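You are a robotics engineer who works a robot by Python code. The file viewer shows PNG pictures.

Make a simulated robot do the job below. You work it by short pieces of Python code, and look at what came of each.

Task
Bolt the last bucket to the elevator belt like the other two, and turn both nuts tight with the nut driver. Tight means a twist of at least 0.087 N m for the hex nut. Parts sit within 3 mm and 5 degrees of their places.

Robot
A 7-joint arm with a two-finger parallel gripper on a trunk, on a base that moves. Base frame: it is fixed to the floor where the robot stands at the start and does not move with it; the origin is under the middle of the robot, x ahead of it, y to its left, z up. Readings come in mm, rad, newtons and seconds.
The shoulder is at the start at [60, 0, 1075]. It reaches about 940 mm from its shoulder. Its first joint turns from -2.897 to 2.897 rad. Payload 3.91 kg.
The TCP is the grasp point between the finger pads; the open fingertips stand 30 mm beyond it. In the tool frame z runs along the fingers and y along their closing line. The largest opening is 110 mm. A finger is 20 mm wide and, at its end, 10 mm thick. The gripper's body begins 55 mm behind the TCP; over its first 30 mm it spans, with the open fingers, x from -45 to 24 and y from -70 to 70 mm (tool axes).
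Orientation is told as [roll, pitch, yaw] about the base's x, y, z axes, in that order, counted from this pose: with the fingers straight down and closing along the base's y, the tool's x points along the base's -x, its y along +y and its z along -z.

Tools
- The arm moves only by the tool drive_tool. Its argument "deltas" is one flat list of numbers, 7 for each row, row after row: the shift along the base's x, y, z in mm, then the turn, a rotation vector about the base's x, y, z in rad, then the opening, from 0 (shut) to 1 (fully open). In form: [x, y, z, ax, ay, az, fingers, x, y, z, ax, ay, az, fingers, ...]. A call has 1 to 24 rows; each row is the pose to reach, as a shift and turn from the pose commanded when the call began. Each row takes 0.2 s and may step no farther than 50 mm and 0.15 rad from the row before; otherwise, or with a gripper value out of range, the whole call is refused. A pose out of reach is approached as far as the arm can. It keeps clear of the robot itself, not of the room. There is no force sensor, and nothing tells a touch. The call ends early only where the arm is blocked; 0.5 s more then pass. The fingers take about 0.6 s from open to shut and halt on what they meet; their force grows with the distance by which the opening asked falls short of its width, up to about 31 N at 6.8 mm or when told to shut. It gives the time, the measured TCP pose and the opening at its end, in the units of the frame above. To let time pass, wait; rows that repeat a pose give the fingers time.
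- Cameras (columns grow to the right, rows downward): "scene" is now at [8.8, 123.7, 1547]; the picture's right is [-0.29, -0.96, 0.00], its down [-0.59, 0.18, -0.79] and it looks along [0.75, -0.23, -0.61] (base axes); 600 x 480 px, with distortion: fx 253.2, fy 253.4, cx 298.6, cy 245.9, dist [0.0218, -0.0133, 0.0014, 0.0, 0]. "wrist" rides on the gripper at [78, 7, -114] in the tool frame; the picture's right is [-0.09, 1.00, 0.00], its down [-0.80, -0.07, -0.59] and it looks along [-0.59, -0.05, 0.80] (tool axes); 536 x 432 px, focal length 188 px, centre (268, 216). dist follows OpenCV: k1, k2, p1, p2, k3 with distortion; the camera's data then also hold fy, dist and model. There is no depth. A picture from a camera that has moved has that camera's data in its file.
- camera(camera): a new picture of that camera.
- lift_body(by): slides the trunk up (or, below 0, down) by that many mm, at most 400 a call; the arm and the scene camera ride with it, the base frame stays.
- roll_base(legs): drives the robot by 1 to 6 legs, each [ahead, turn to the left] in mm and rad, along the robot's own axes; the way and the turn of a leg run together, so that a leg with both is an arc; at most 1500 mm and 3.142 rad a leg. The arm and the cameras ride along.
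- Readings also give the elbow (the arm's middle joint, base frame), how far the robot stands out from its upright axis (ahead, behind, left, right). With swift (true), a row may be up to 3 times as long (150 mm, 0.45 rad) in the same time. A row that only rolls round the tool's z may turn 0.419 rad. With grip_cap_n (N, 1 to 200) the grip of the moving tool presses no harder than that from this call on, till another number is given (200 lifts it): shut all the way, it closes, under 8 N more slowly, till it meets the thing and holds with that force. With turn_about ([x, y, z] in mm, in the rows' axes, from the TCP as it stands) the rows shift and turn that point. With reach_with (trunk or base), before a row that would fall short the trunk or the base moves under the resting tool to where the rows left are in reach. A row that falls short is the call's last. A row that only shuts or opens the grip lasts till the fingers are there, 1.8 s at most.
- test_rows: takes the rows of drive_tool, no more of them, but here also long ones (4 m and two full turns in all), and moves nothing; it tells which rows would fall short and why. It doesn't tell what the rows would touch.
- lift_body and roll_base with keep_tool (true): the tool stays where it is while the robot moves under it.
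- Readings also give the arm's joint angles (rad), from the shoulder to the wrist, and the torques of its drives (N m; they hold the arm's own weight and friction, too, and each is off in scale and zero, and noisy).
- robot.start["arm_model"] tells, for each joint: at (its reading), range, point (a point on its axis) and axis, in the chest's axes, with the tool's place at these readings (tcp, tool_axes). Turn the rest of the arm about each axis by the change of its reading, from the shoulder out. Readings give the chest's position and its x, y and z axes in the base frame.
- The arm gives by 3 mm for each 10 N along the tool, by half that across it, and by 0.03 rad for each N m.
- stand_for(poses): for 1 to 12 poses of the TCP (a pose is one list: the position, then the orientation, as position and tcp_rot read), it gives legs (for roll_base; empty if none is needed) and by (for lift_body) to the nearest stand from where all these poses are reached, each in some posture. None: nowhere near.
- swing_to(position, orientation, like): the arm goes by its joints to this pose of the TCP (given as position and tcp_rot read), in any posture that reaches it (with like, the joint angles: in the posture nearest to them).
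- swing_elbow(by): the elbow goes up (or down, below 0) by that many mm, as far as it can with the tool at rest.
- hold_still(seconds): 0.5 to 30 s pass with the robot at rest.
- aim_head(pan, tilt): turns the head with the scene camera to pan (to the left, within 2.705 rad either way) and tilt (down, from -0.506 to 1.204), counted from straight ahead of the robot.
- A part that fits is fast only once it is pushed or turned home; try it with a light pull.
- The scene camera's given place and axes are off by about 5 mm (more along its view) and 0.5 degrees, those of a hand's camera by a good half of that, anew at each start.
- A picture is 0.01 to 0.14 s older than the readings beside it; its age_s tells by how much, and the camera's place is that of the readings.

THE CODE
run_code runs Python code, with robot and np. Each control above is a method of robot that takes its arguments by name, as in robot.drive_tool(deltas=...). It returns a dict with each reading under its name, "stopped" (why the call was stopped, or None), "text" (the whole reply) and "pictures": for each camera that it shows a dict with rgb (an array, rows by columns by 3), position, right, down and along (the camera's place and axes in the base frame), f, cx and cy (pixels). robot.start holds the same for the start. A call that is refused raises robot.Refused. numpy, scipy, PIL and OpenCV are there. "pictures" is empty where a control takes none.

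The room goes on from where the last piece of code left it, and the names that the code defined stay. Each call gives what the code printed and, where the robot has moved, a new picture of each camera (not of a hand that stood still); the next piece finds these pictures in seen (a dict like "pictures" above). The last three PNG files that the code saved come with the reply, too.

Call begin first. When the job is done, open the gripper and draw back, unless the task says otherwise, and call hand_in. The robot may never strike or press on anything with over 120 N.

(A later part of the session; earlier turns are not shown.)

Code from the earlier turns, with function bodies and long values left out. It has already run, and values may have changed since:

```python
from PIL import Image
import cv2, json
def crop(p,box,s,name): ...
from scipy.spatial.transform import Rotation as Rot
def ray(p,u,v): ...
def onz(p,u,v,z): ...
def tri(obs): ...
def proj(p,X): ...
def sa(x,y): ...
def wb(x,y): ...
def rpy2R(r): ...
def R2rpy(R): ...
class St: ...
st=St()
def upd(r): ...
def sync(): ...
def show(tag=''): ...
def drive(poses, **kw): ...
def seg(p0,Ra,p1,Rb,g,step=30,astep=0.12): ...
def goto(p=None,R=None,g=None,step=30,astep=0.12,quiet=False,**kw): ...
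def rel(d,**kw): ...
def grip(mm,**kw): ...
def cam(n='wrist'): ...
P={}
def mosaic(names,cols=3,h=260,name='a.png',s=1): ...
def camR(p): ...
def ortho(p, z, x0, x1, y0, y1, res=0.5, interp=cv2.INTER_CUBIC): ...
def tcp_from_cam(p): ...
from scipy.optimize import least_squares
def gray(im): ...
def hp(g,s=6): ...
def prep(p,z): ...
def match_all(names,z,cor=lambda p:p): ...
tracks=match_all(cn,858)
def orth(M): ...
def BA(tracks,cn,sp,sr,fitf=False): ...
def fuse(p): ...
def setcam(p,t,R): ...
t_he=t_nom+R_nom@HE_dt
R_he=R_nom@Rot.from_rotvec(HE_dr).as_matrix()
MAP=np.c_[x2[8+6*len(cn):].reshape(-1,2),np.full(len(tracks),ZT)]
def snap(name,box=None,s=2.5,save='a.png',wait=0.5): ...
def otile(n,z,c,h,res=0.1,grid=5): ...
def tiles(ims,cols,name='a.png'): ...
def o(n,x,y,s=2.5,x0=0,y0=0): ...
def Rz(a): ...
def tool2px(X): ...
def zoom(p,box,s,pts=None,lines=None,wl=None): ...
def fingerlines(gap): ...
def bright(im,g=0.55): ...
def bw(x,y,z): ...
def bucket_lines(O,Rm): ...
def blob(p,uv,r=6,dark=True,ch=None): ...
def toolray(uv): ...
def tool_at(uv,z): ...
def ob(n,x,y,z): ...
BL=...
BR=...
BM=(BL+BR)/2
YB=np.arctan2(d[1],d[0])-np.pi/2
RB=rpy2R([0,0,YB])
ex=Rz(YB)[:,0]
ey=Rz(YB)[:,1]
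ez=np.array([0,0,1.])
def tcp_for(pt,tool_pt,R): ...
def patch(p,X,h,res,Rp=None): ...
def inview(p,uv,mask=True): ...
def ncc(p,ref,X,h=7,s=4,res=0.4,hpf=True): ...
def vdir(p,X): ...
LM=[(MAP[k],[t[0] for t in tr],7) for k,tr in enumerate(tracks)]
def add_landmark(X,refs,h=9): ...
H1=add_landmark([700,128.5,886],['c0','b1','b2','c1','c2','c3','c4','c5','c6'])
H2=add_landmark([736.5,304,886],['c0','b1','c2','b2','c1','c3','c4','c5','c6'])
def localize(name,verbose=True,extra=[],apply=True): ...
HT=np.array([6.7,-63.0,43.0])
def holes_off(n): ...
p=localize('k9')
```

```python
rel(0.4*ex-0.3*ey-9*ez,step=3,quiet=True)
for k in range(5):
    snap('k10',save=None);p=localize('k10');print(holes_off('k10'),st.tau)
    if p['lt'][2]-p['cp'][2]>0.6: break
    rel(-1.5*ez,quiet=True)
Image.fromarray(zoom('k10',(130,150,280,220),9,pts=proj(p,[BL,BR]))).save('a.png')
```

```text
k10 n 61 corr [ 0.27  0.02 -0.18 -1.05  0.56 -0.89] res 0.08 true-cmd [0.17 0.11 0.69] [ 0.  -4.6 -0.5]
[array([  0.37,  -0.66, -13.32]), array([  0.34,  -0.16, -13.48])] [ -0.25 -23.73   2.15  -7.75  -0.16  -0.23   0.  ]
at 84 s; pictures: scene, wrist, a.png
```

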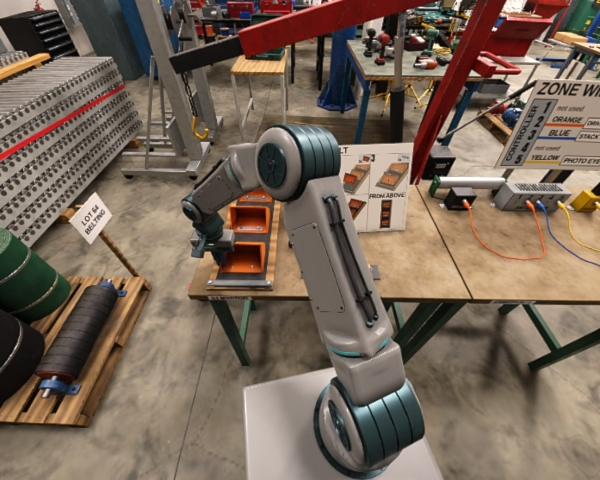

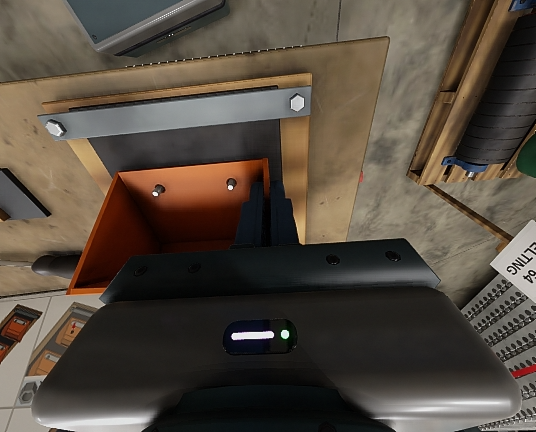

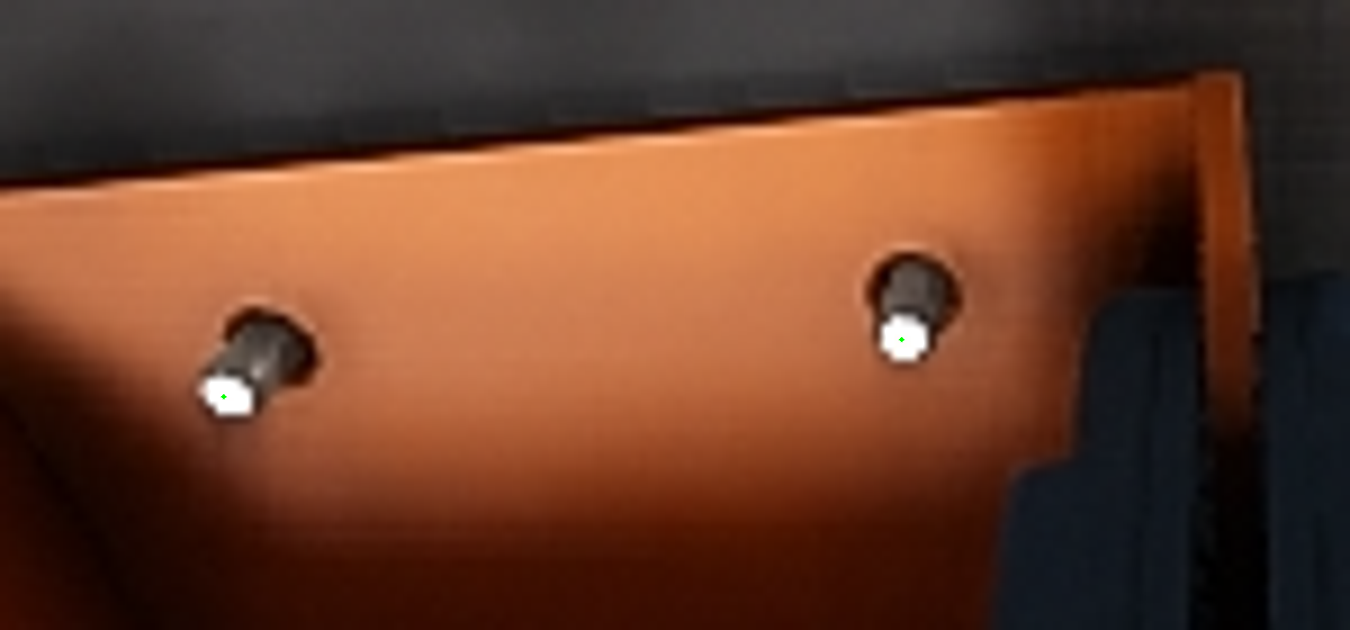

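```python
for k in range(6):
    rel(-1.5*ez,quiet=True)
    snap('k10',save=None);p=localize('k10');print(holes_off('k10'),st.tau)
    if p['lt'][2]-p['cp'][2]>1.5: break
Image.fromarray(zoom('k10',(130,150,280,220),9,pts=proj(p,[BL,BR]))).save('a.png')
```

```text
k10 n 56 corr [-0.57  0.45  0.11 -1.11 -0.31 -1.14] res 0.09 true-cmd [ 0.3   0.28 -0.02] [-0.6 -3.8 -0.4]
[array([  0.44,  -0.5 , -15.5 ]), array([  0.41,  -0.  , -15.62])] [-9.00e-01 -2.38e+01  2.44e+00 -7.88e+00 -2.00e-02 -2.10e-01  1.00e-02]
k10 n 56 corr [-0.02  0.33 -0.23 -0.93 -0.44  0.06] res 0.09 true-cmd [0.31 0.8  0.77] [-0.2 -4.2  0.4]
[array([  0.38,   0.02, -16.22]), array([  0.41,   0.52, -16.37])] [ -0.88 -23.06   2.2   -7.17   0.03  -0.24   0.05]
k10 n 56 corr [ 0.12  0.3  -0.28 -1.25  0.19 -0.54] res 0.09 true-cmd [0.29 0.47 2.16] [-0.3 -1.9 -0.3]
[array([  0.3 ,  -0.32, -16.3 ]), array([  0.28,   0.18, -16.41])] [-9.000e-01 -2.148e+01  2.280e+00 -6.580e+00 -1.000e-02 -3.300e-01
 -2.000e-02]
at 87 s; pictures: scene, wrist, a.png
```

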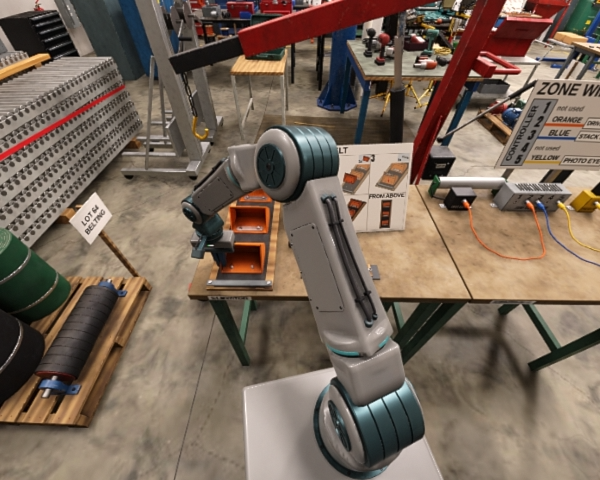

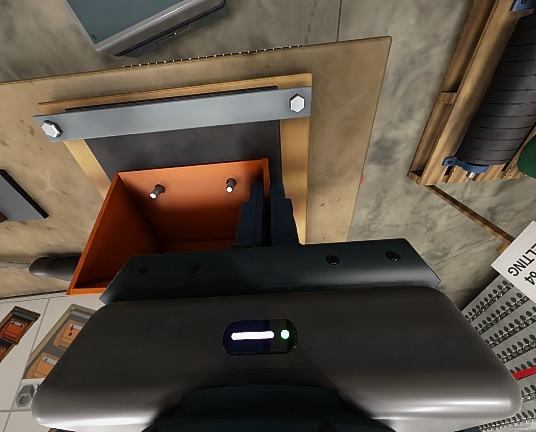

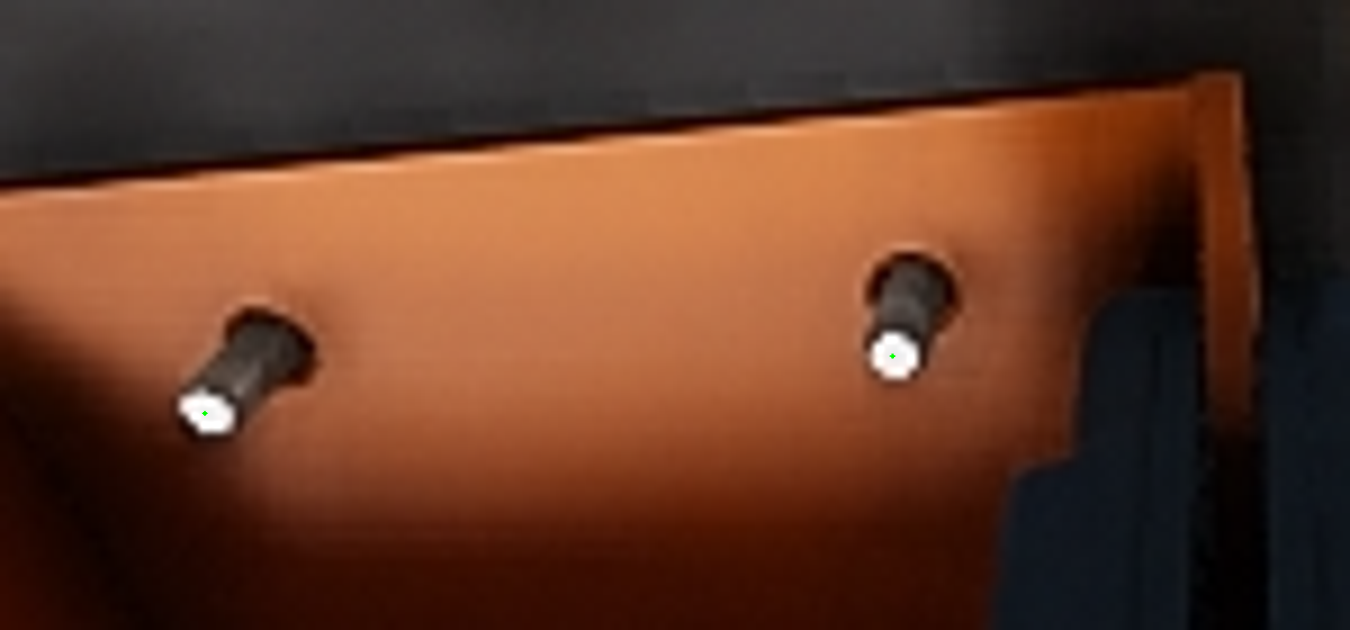

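```python
rel(1.5*ez,quiet=True)
grip(22)
rel(80*ez,step=15,quiet=True)
goto(BM+ex*15+ez*110,RB,g=1.0)
snap('m0',save=None);localize('m0')
goto(BM+ex*190+ez*125,RB)
snap('m1',save=None);localize('m1')
tiles([zoom(n,(170,100,350,230),7) for n in('m0','m1')],1)
```

```text
grip t 88.2 p [790.5 264.8 921.1] rot [0.001, -0.002, -0.208] gap 22.0 err [-1.1  0.7  0.6] q [-0.18  0.73  0.47  1.68 -0.42  0.83  1.04] stop None
 t 90.9 p [ 785.9  201.9 1005.2] rot [0.002, -0.004, -0.207] gap 109.8 err [-0.8  0.6  0.8] q [-0.02  0.53  0.51  1.75 -0.31  0.94  0.87] stop None
m0 n 179 corr [ 0.2  -0.07  0.02 -0.24 -0.06 -0.56] res 0.09 true-cmd [-0.29  1.21  0.35] [ 0.1 -3.5  0.4]
 t 93.1 p [ 957.5  166.2 1021.1] rot [0.0, 0.0, -0.208] gap 109.8 err [-0.4  1.2  1.6] q [-0.04  0.91  0.46  1.   -0.37  1.31  0.65] stop None
m1 n 51 corr [ 0.16 -0.44 -0.4  -0.84  0.74 -0.98] res 0.19 true-cmd [-0.13  0.39  1.45] [-0.5 -2.4  0.6]
at 94 s; pictures: scene, wrist, a.png
```

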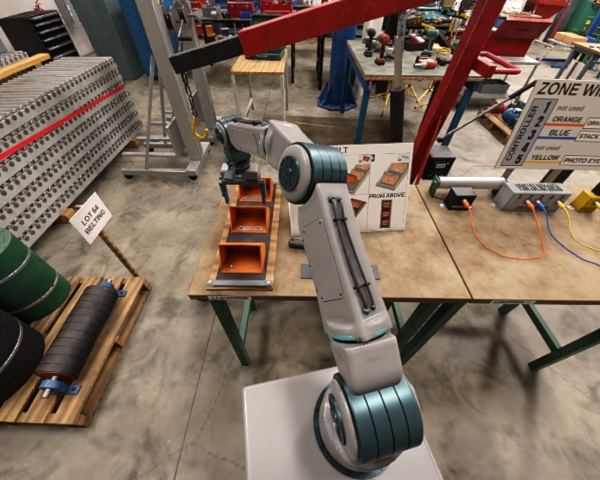

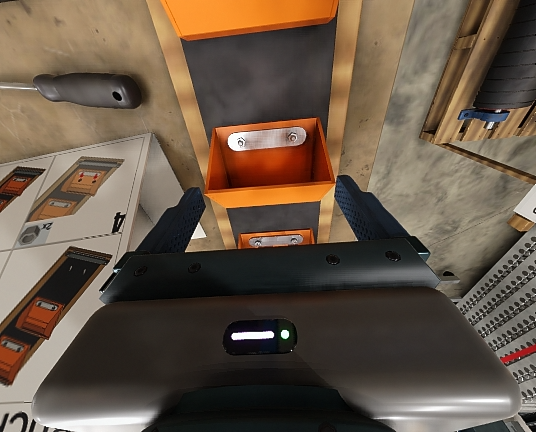

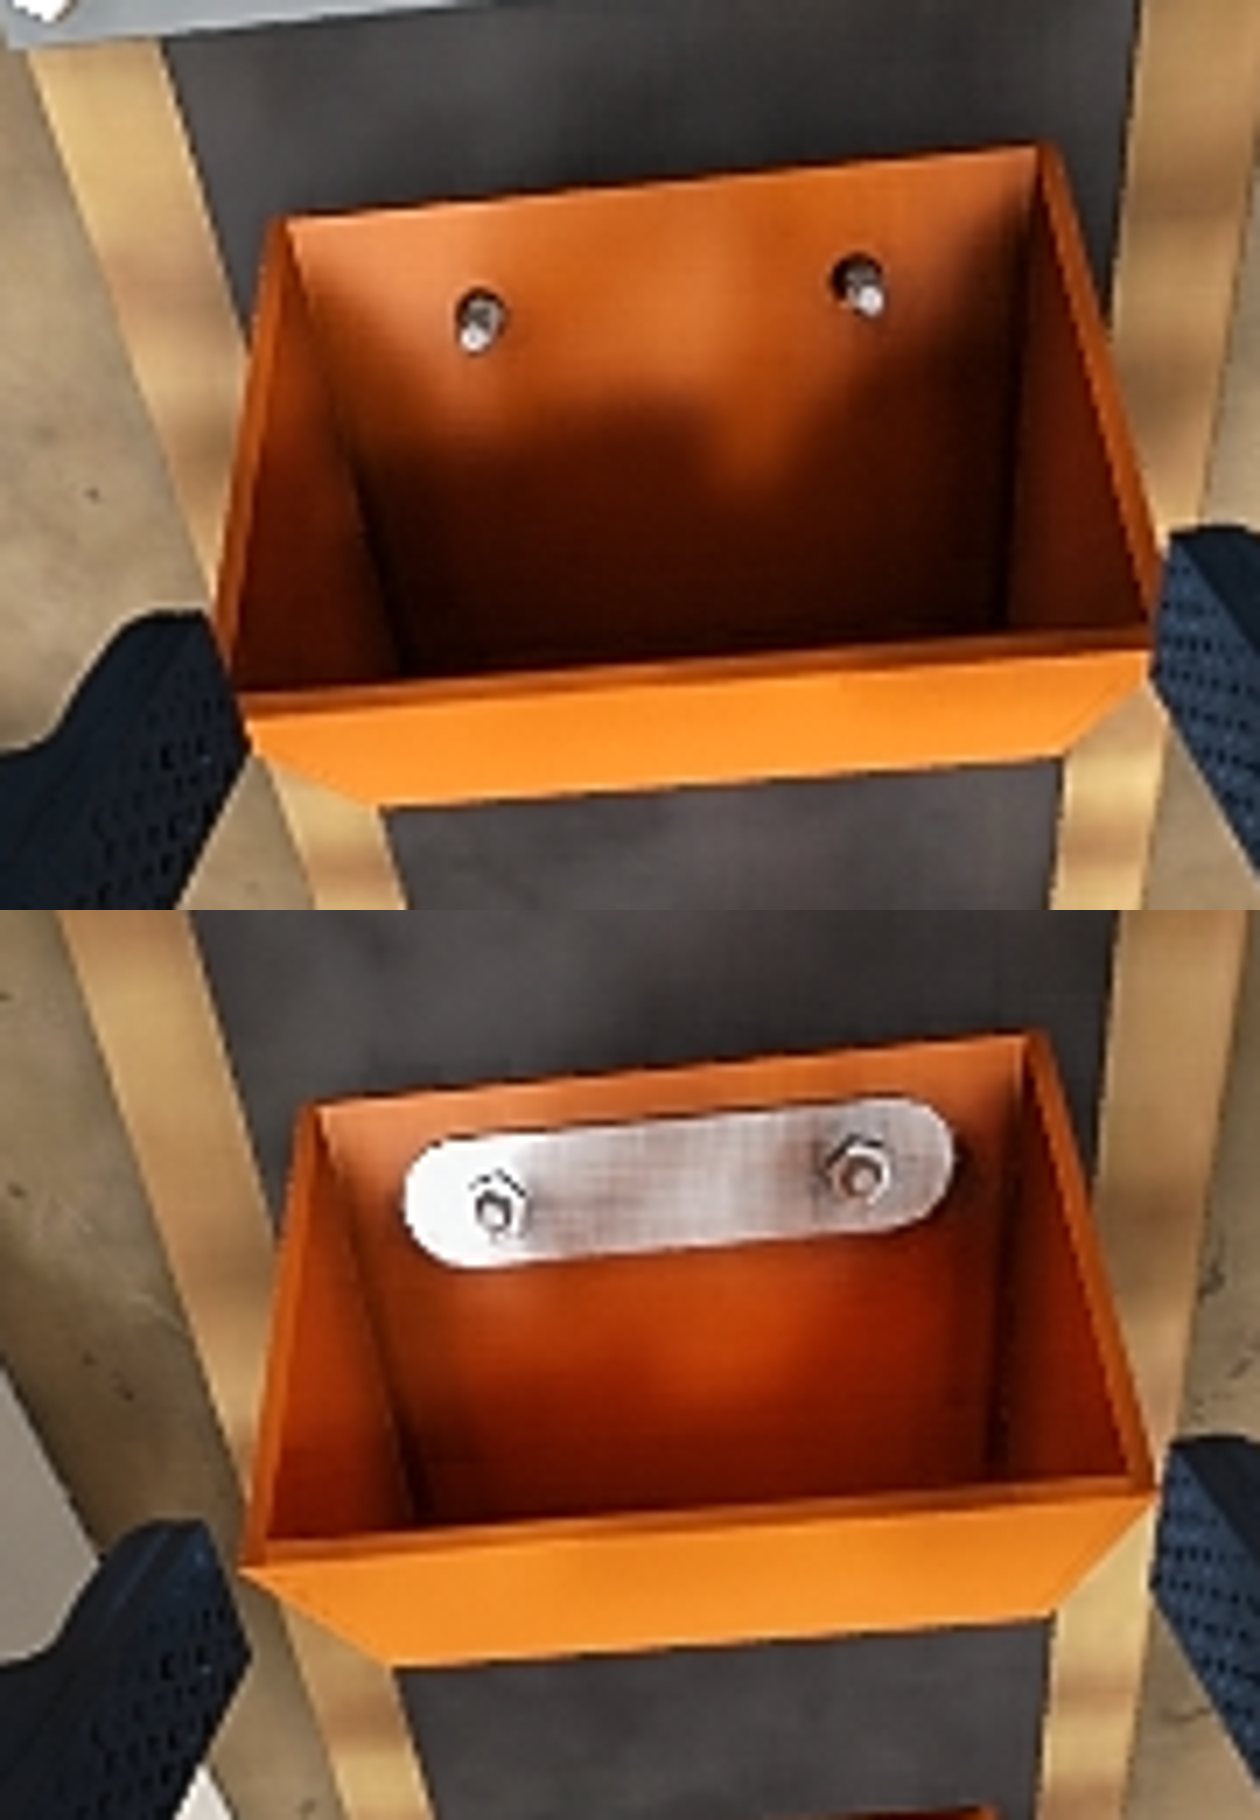

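```python
def tool_atx(uv,x):
    d=toolray(uv);return t_he+d*(x-t_he[0])/d[0]
for q in[(222,855),(462,838),(205,960),(478,950),(185,1095),(497,1090),(155,1120),(520,1095)]:
    print(tool_atx((210+q[0]/6-.5,160+(q[1]-600)/6-.5),10).round(1))
goto(BM+ex*0+ez*130,RB,quiet=True)
PC=np.array([718.45,-57.15,878]);YP=-0.203
pex,pey=Rz(YP)[:,0],Rz(YP)[:,1]
RP=rpy2R([0,0,YP+np.pi/2])
goto([750,80,1030],rpy2R([0,0,0.5]),quiet=True)
goto(PC+pey*17+ez*110,RP,g=40/110)
goto(PC+pey*17+ez*50,RP,step=15)
snap('p0',save=None);p=localize('p0')
tiles([otile('p0',878,(718,-57),(35,65),0.1,5)],1)
```

```text
[ 10.  -13.4  -0. ]
[10.  13.7 -0.4]
[ 10.  -13.4 -19.5]
[ 10.   13.6 -21. ]
[ 10.  -13.2 -38.4]
[ 10.   13.4 -40.3]
[ 10.  -15.4 -41.2]
[ 10.   15.2 -41.1]
 t 99.1 p [720.9 -40.1 988.8] rot [0.0, 0.001, 1.372] gap 39.3 err [-1.   0.4  0.8] q [ 0.82  0.39  0.85  2.13 -0.42  0.8  -1.08] stop None
 t 100.3 p [721.7 -40.3 928.7] rot [0.001, 0.0, 1.368] gap 39.3 err [-0.2  0.2  0.7] q [ 0.71  0.51  0.72  2.17 -0.56  0.66 -0.96] stop None
p0 n 53 corr [-0.57 -0.08  0.41 -0.81  0.5  -1.13] res 0.07 true-cmd [-0.2  -0.39  0.55] [-1.9  2.8  0.5]
at 101 s; pictures: scene, wrist, a.png
```

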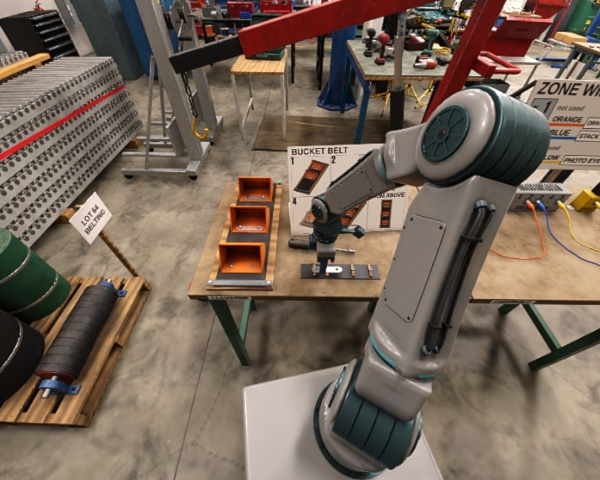

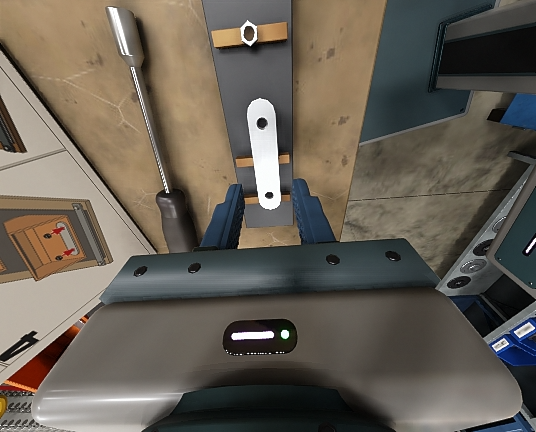

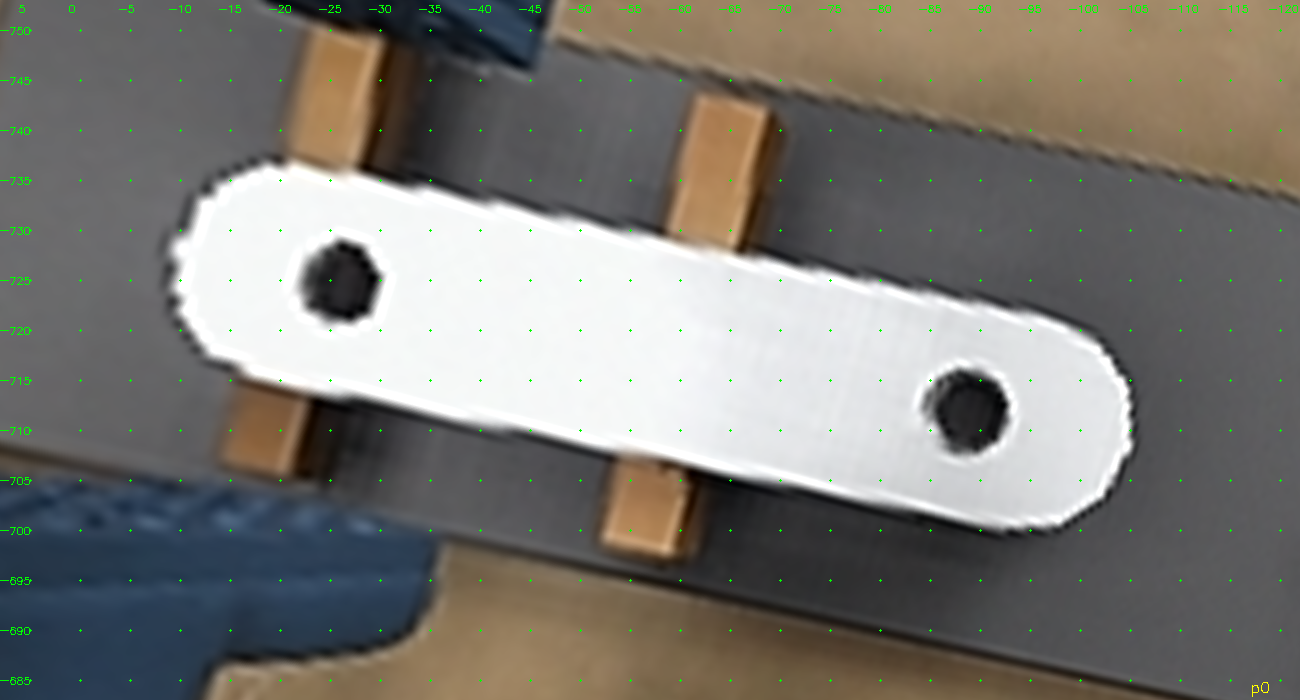

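```python
def trih(X,names,r=6,dark=True):
    obs=[]
    for n in names:
        p=P[n];rr=int(round(r*188.5/np.linalg.norm(X-p['position'])))+1
        uv,d=blob(p,proj(p,X)[0],rr,dark);obs.append((p,uv[0],uv[1]))
    A=np.zeros((3,3));b=np.zeros(3)
    for q in obs:
        o_,d=ray(*q);M=np.eye(3)-np.outer(d,d);A+=M;b+=M@o_
    X=np.linalg.solve(A,b);print(X.round(2),tri(obs)[1]);return X
PH1=trih(np.array([724.8,-26,878]),['p0','c7','c8','c9','c6','c11'])
PH2=trih(np.array([712,-88.6,878]),['p0','c7','c8','c9','c6','c11'])
N1=trih(np.array([704.2,-138.7,878]),['p0','c7','c8','c9','c10','c11'],r=3.6)
N2=trih(np.array([692.7,-192.6,878]),['c7','c8','c9','c10','c11'],r=3.6)
# rail ends and mat corners
print('plate rail',tri([ob('p0',698.7,-52,878),ob('c7',698.5,-49.5,878),ob('c8',697.5,-52,878),ob('c10',698.5,-50.3,878)]))
print('nut rail',tri([ob('c7',726.7,-144.8,878),ob('c8',725.6,-146.6,878),ob('c9',726.2,-148,878),ob('c10',727,-145.3,878)]))
print('mat',tri([ob('c7',713,-215,878),ob('c8',711.3,-219.4,878),ob('c10',714,-217,878)]))
```

```text
[724.82 -25.81 877.2 ] [0.1, 0.2, 0.2, 0.0, 0.2, 0.2]
[712.04 -88.64 876.78] [0.0, 0.1, 0.1, 0.1, 0.1, 0.1]
[ 704.17 -139.07  877.89] [0.6, 0.1, 0.2, 0.1, 0.1, 0.1]
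[ 692.66 -192.81  878.01] [0.1, 0.0, 0.1, 0.0, 0.0]
plate rail (array([698.3, -50. , 872.5]), [0.4, 0.2, 0.2, 0.3])
nut rail (array([ 727.3, -147.8,  872.7]), [0.2, 0.2, 0.0, 0.1])
mat (array([ 713.7, -226.6,  866. ]), [0.2, 0.1, 0.3])
at 101 s; pictures: none, as the robot has not moved
```

```python
PC=(PH1+PH2)/2;d=PH1-PH2;YP=np.arctan2(d[1],d[0])-np.pi/2;pex,pey=Rz(YP)[:,0],Rz(YP)[:,1];RP=rpy2R([0,0,YP+np.pi/2]);print(PC,YP)
tg=PC+pey*17.3;tg[2]=901
goto(tg+ez*8,RP,g=32/110,step=8,quiet=True)
goto(tg-ez*0.3,step=4)
snap('p1',save=None);p=localize('p1');print(p['lt']-tg)
grip(24);grip(0)
snap('p2',save=None)
rel(ez*20,step=7);snap('p3',save=None)
tiles([zoom(n,(220,100,320,245),5) for n in('p1','p2','p3')],3)
```

```text
[718.42974511 -57.22670859 876.98795034] -0.2007832309764832
 t 102.8 p [721.1 -40.4 900.1] rot [0.001, 0.0, 1.37] gap 32.0 err [-0.8 -0.1 -0.6] q [ 0.65  0.56  0.66  2.18 -0.63  0.6  -0.9 ] stop None
p1 n 50 corr [ 0.42 -0.84  0.38 -0.78  1.39 -0.44] res 0.09 true-cmd [-0.51 -0.42  0.41] [-0.9  2.7 -1.3]
[-0.51005982 -0.41584046  0.10943709]
grip t 103.9 p [721.1 -40.6 900.2] rot [0.001, 0.0, 1.368] gap 23.7 err [-0.8 -0.3 -0.5] q [ 0.65  0.56  0.66  2.18 -0.63  0.6  -0.9 ] stop None
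grip t 104.5 p [721.2 -40.5 900.1] rot [0.001, 0.0, 1.368] gap 20.9 err [-0.7 -0.2 -0.6] q [ 0.65  0.56  0.66  2.18 -0.63  0.6  -0.9 ] stop None
 t 106.0 p [721.6 -39.8 920.9] rot [0.001, 0.0, 1.368] gap 20.9 err [-0.3  0.5  0.2] q [ 0.69  0.52  0.7   2.17 -0.58  0.64 -0.94] stop None
at 107 s; pictures: scene, wrist, a.png
```

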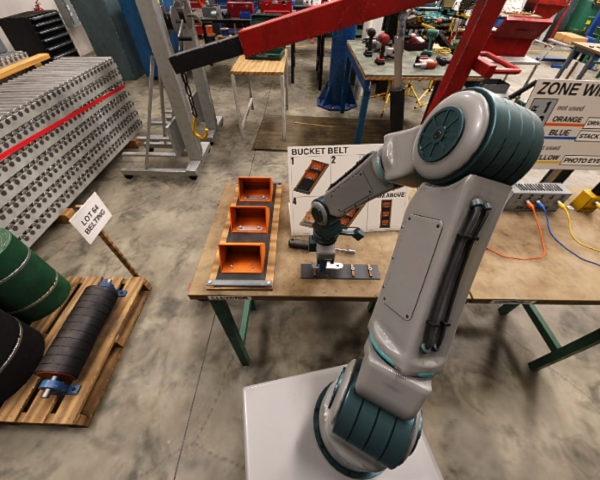

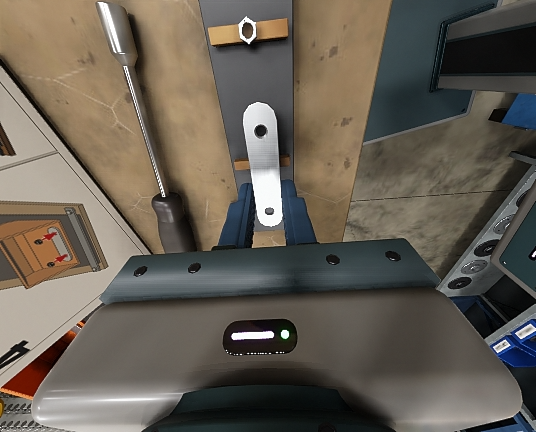

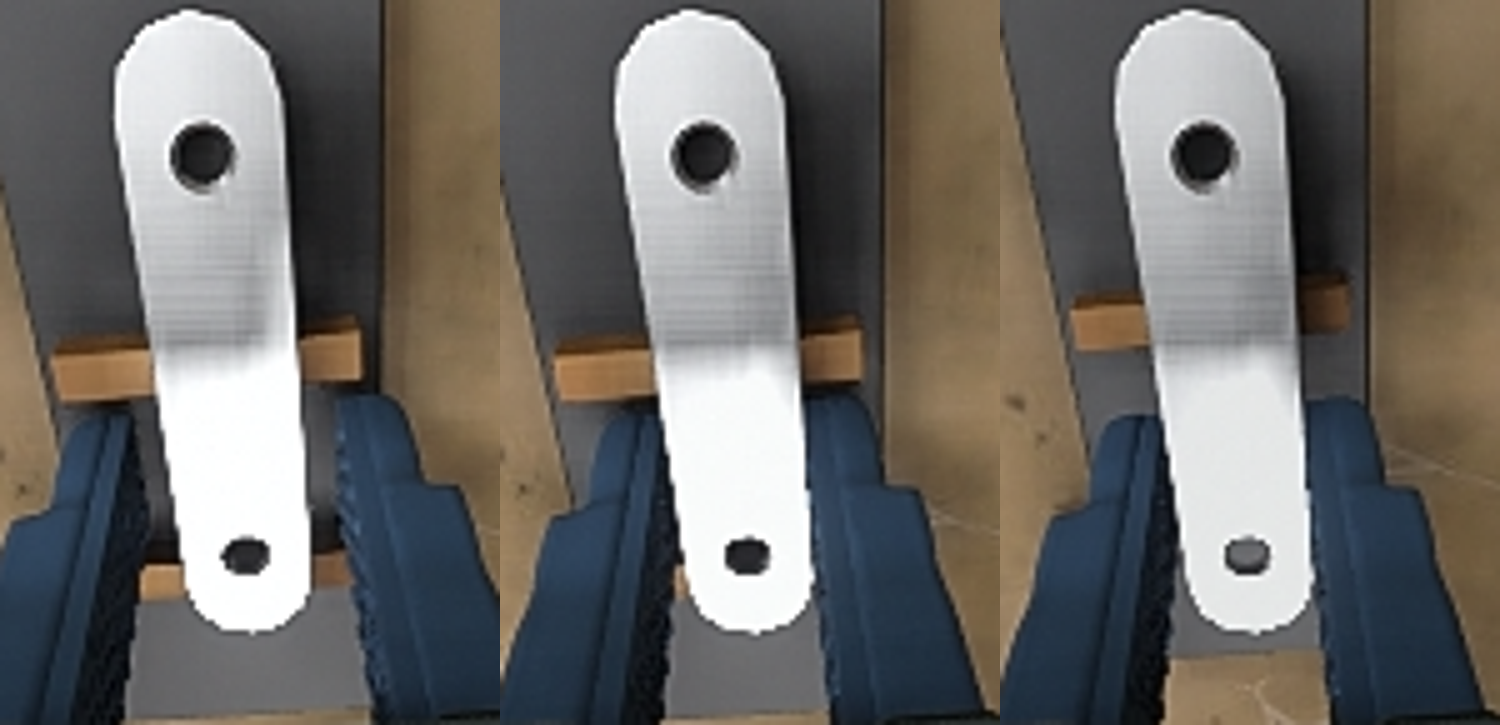

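```python
p=P['p1'];print([(p['lR'].T@(h-p['lt'])).round(2) for h in(PH1,PH2)])
def plate_holes(n):
    return [tool_at(blob(n,q,r)[0],24.1).round(2) for q,r in(((269.2,210.8),7),((260.3,130.8),10))]
for n in('p1','p2','p3'):print(n,plate_holes(n))
hA,hB=plate_holes('p3');PT=(hA+hB)/2
RPB=Rot.from_rotvec(-0.113*ey).as_matrix()@rpy2R([0,0,YB+np.pi/2])
goto([720,-30,1020],step=25,quiet=True)
goto(tcp_for(BM-ex*40+ez*110,PT,RPB),RPB,step=25,quiet=True)
goto(tcp_for(BM-ex*25+ez*25,PT,RPB),step=15,quiet=True)
goto(tcp_for(BM+ez*14,PT,RPB),step=8)
snap('p4',save=None);p=localize('p4');print(plate_holes('p4'))
def ph_off(n):
    p=P[n];return [(Rz(-YB)@(p['lt']+p['lR']@h-B)).round(2) for h,B in((hA,BL),(hB,BR))]
print(ph_off('p4'))
Image.fromarray(zoom('p4',(160,80,360,250),6,pts=proj(p,[BL,BR]))).save('a.png')
```

```text
[array([-15.3 ,  -0.46,  23.89]), array([48.81, -0.54, 24.4 ])]
p1 [array([-15.44,  -0.41,  24.1 ]), array([48.92, -0.56, 24.1 ])]
p2 [array([-15.5 ,  -0.16,  24.1 ]), array([49.  , -0.39, 24.1 ])]
p3 [array([-15.53,  -0.15,  24.1 ]), array([49.02, -0.4 , 24.1 ])]
 t 113.2 p [773.  222.5 932.7] rot [-0.117, 0.001, 1.363] gap 20.9 err [0.4 1.  0.3] q [ 0.05  0.66  0.7   1.89 -0.74  0.77 -0.28] stop None
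few 0
[array([-15.54,  -0.06,  24.1 ]), array([48.81, -0.15, 24.1 ])]
Traceback (most recent call last):
  File "code30", line 15, in <module>
    print(ph_off('p4'))
          ~~~~~~^^^^^^
  File "code30", line 14, in ph_off
    p=P[n];return [(Rz(-YB)@(p['lt']+p['lR']@h-B)).round(2) for h,B in((hA,BL),(hB,BR))]
                             ~^^^^^^
KeyError: 'lt'
at 114 s; pictures: scene, wrist
```

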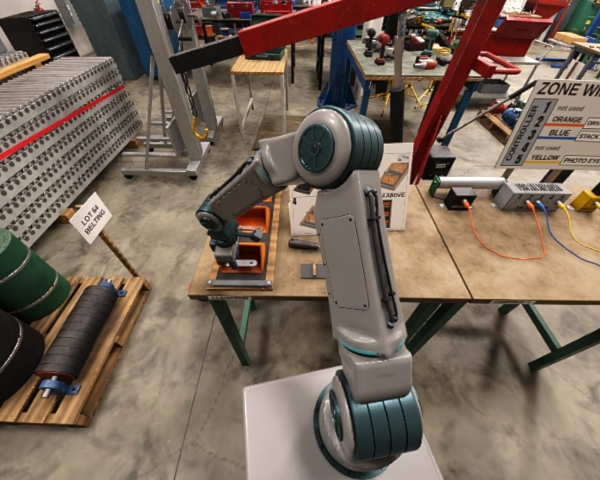

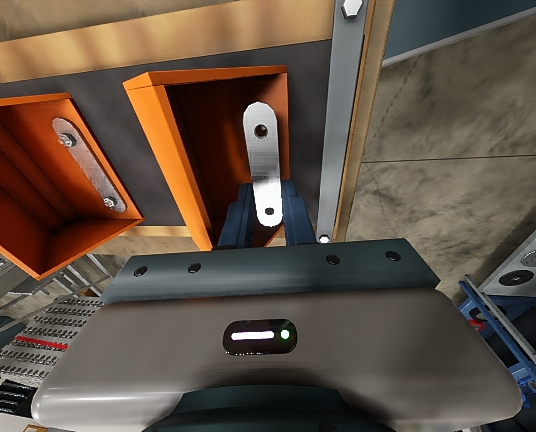

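```python
hA,hB=plate_holes('p4');PT=(hA+hB)/2;PTb=PT+[0,0,3.3]
goto(tcp_for(BM+ez*2,PTb,RPB),step=4)
p=snap('p5',save=None)
print([(Rz(-YB)@(p['ft']+p['fR']@(h+[0,0,3.3])-B)).round(2) for h,B in((hA,BL),(hB,BR))])
tiles([zoom('p5',b,14,pts=proj(p,[BL,BR,H1,H2])) for b in((240,110,280,150),(250,190,290,230),(330,0,370,40),(305,220,345,260))],2)
```

```text
t 114.8 p [772.2 222.3 923.9] rot [-0.117, 0.001, 1.363] gap 20.9 err [-0.2  0.9  0.2] q [ 0.04  0.68  0.69  1.9  -0.75  0.75 -0.27] stop None
[array([-0.42,  0.34,  2.12]), array([-0.31,  0.09,  1.99])]
at 115 s; pictures: scene, wrist, a.png
```

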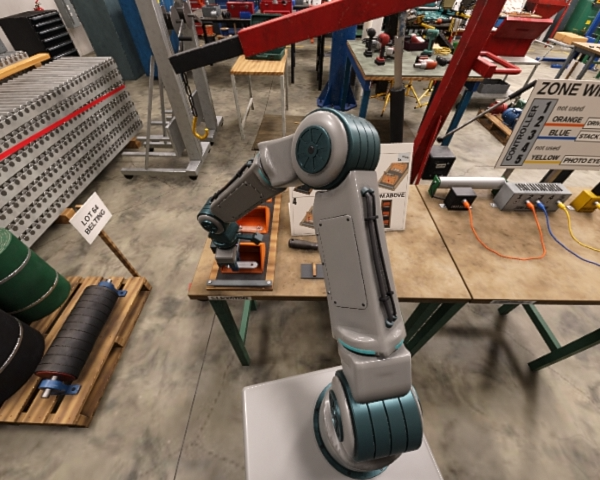

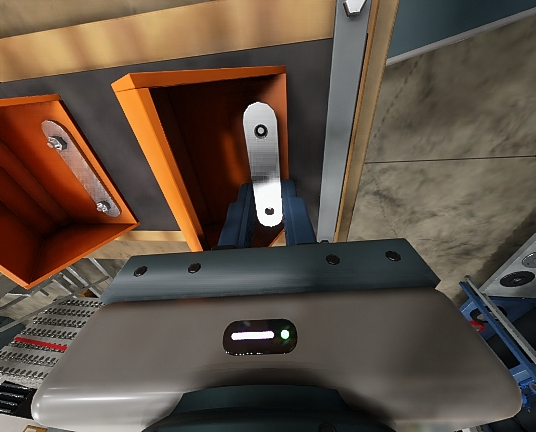

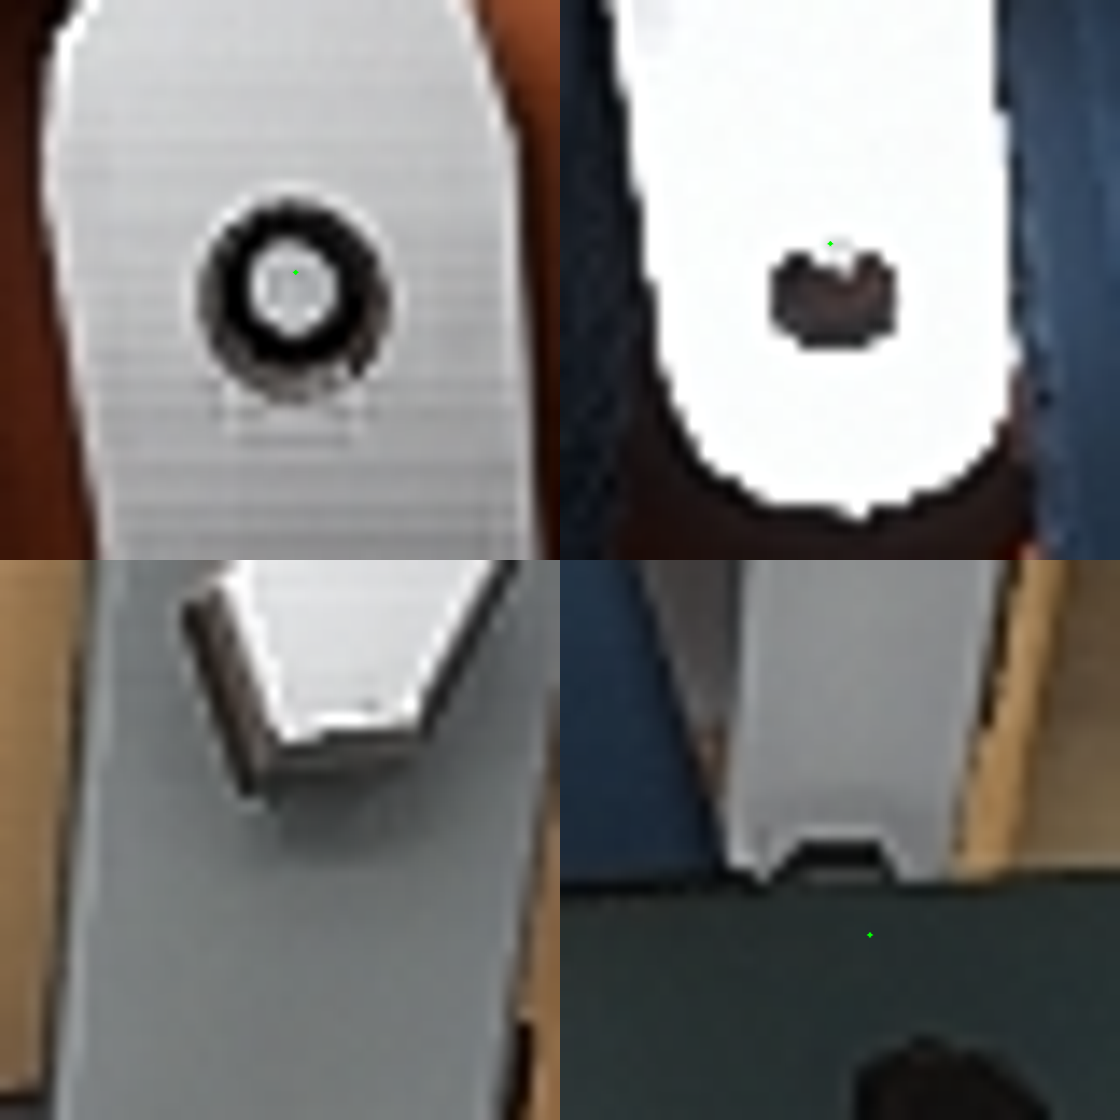

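```python
print(st.tau)
rel(0.3*ex+0.45*ey-3*ez,step=1.5,quiet=True)
rel(-3*ez,step=1.5);print(st.tau)
rel(-3*ez,step=1.5);print(st.tau)
p=snap('p6',save=None)
print([(Rz(-YB)@(p['ft']+p['fR']@(h+[0,0,3.3])-B)).round(2) for h,B in((hA,BL),(hB,BR))])
Image.fromarray(zoom('p6',(210,95,320,245),7,pts=proj(p,[BL,BR]))).save('a.png')
```

```text
[-1.020e+00 -2.064e+01  3.500e+00 -7.100e+00 -1.000e-02 -2.400e-01
  1.000e-02]
 t 116.8 p [772.1 222.5 918.8] rot [-0.117, 0.001, 1.363] gap 20.9 err [-0.7  0.7  1.1] q [ 0.03  0.69  0.68  1.89 -0.76  0.74 -0.26] stop None
[ -1.38 -20.62   2.96  -6.72  -0.18  -0.32   0.08]
 t 117.4 p [771.5 222.5 915.1] rot [-0.117, 0.001, 1.361] gap 20.9 err [-1.3  0.7  0.4] q [ 0.03  0.69  0.67  1.89 -0.77  0.74 -0.26] stop None
[ -1.43 -20.82   3.18  -6.55  -0.16  -0.31   0.11]
[array([ 0.08,  0.65, -5.73]), array([ 0.25,  0.4 , -5.82])]
at 118 s; pictures: scene, wrist, a.png
```

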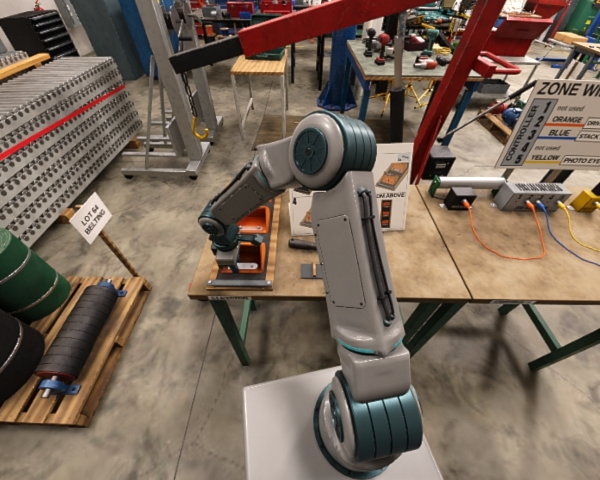

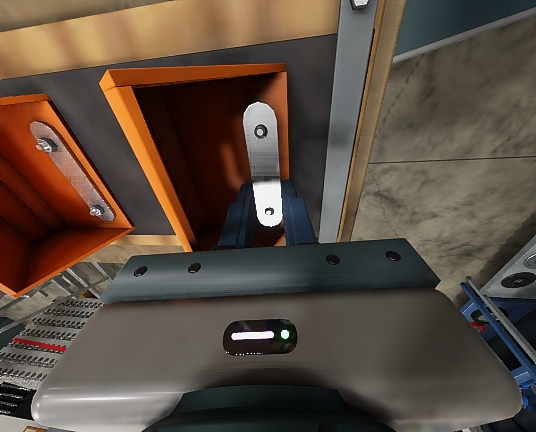

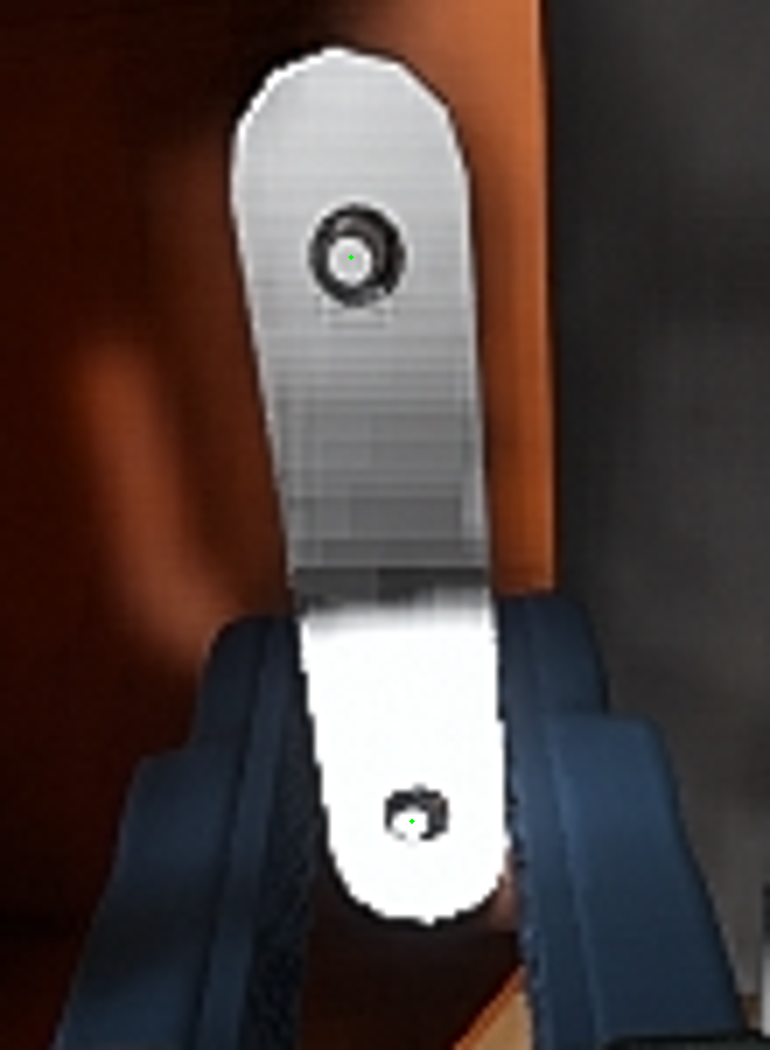

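```python
rel(-1.5*ez,quiet=True);print(st.tau)
grip(25.5)
snap('p7',save=None)
rel(-st.cR[:,2]*25,step=8,quiet=True)
rel(-st.cR[:,2]*90-ex*10,step=20,quiet=True)
goto(BM+ex*0+ez*125,RB,g=60/110,quiet=True)
goto(BM-ex*12+ez*50,RB,step=20)
snap('p8',save=None);p=localize('p8')
Image.fromarray(zoom('p7',(210,95,320,245),5,pts=proj(P['p7'],[BL,BR]))).save('a.png')
Image.fromarray(zoom('p8',(170,140,360,250),7,pts=proj(p,[BL,BR]))).save('b.png')
```

```text
[ -1.63 -20.4    3.15  -6.63  -0.12  -0.33   0.05]
grip t 119.1 p [773.  221.9 913. ] rot [-0.117, 0.001, 1.363] gap 26.0 err [ 0.2  0.1 -0.2] q [ 0.03  0.7   0.67  1.89 -0.77  0.73 -0.26] stop None
 t 126.6 p [761.7 205.3 943.9] rot [-0.001, -0.002, -0.212] gap 60.1 err [ 1.4 -1.6 -0.6] q [-0.09  0.57  0.44  1.88 -0.34  0.77  0.93] stop None
p8 n 133 corr [-0.9   0.23  0.35 -0.39  0.42  0.69] res 0.06 true-cmd [ 0.22 -0.91  1.05] [-0.  -0.9 -2.2]
at 127 s; pictures: scene, wrist, a.png, b.png
```

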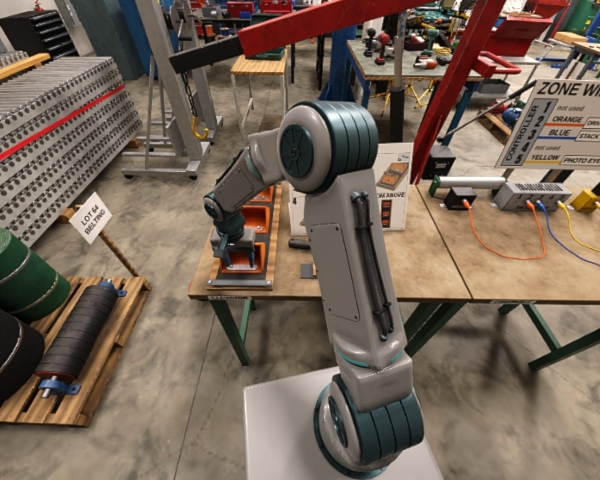

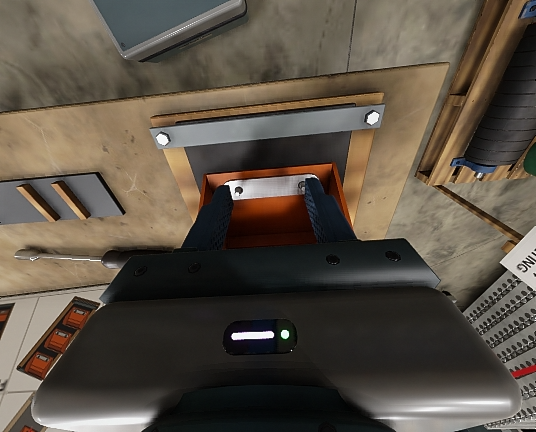

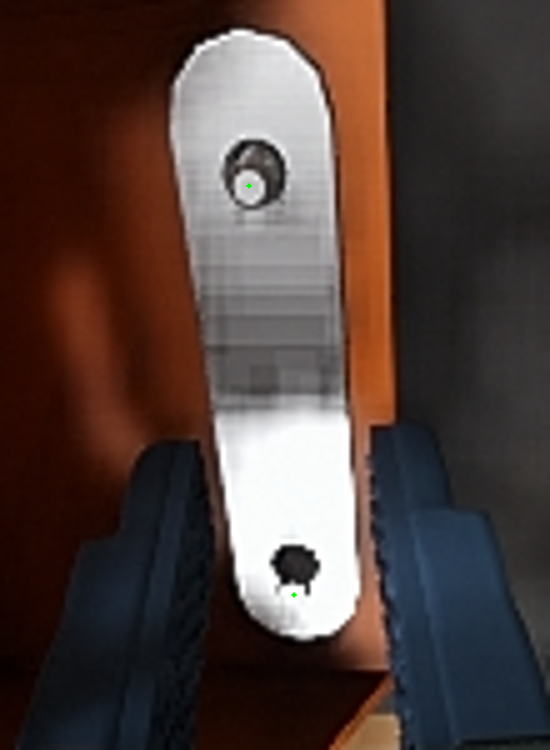

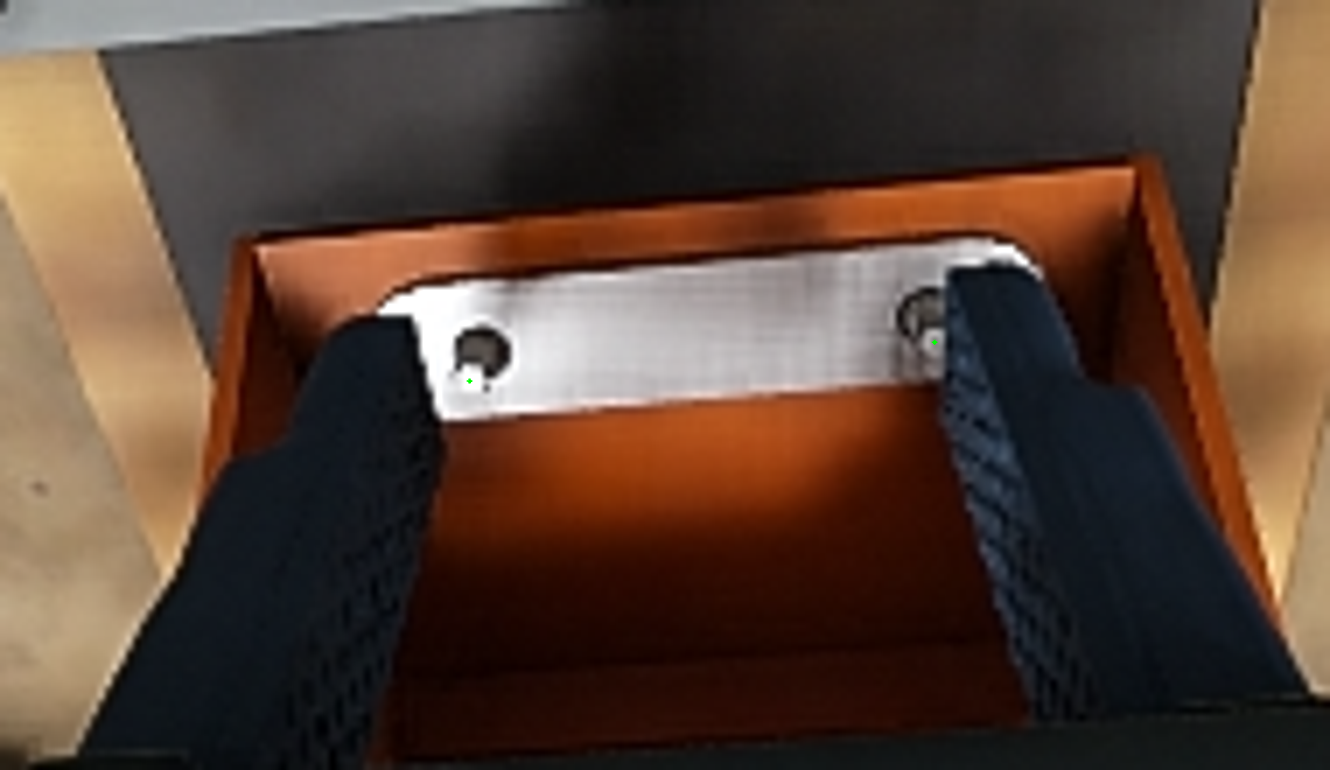

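```python
goto(BM-ex*12+ez*130,RB,g=1.0,quiet=True)
goto(BM+ex*100+ez*130,RB,quiet=True)
snap('m2',save=None);localize('m2')
goto(BM+ex*40+ez*115,RB,quiet=True)
snap('m3',save=None);localize('m3')
ZB=878.1
def bl(x,y,z): return np.array([BM[0],BM[1],ZB])+ex*x+ey*y+ez*z
def otile_b(n,z,x0,x1,y0,y1,res=0.1,grid=5):
    p=P[n];xs=np.arange(x1,x0,-res);ys=np.arange(y1,y0,-res);X,Y=np.meshgrid(xs,ys,indexing='ij')
    pts=np.array([BM[0],BM[1],ZB+z])+X.reshape(-1,1)*ex+Y.reshape(-1,1)*ey
    uv=proj(p,pts).astype(np.float32).reshape(X.shape+(2,));im=cv2.remap(p['rgb'],uv[...,0],uv[...,1],cv2.INTER_CUBIC)
    if grid:
      for x in np.arange(np.ceil(x0/grid)*grid,x1,grid):
        r_=int(round((x1-x)/res));cv2.putText(im,'%d'%x,(2,r_+4),0,0.35,(0,255,0),1)
        for y in np.arange(np.ceil(y0/grid)*grid,y1,grid): cv2.circle(im,(int(round((y1-y)/res)),r_),1,(0,255,0),-1)
      for y in np.arange(np.ceil(y0/grid)*grid,y1,grid): cv2.putText(im,'%d'%y,(int(round((y1-y)/res))-8,10),0,0.35,(0,255,0),1)
    cv2.putText(im,n,(im.shape[1]-50,im.shape[0]-8),0,0.5,(255,255,0),1)
    return im
for n in('m0','m2','m3','p5'):print(n,(Rz(-YB)@(P[n]['position']-bl(0,0,0))).round(1))
tiles([otile_b(n,87,10,40,-45,-15,0.08) for n in('m0','m3','m2','p5')],4,'a.png')
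tiles([otile_b(n,6.3,-20,20,-55,55,0.1) for n in('m3','m2','p7')],1,'b.png')
```

```text
m2 n 153 corr [0.22 0.88 0.16 0.72 1.51 0.73] res 0.11 true-cmd [2.08 1.42 1.79] [-0.4  0.7 -2.1]
m3 n 188 corr [0.21 0.44 0.47 0.44 0.77 0.21] res 0.08 true-cmd [0.63 0.18 1.75] [ 0.6  0.5 -2.6]
m0 [-63.2   8.  234.9]
m2 [ 24.5   9.1 256.7]
m3 [-36.6   7.5 241.6]
p5 [-23.2 -60.5 152.5]
at 131 s; pictures: scene, wrist, a.png, b.png
```

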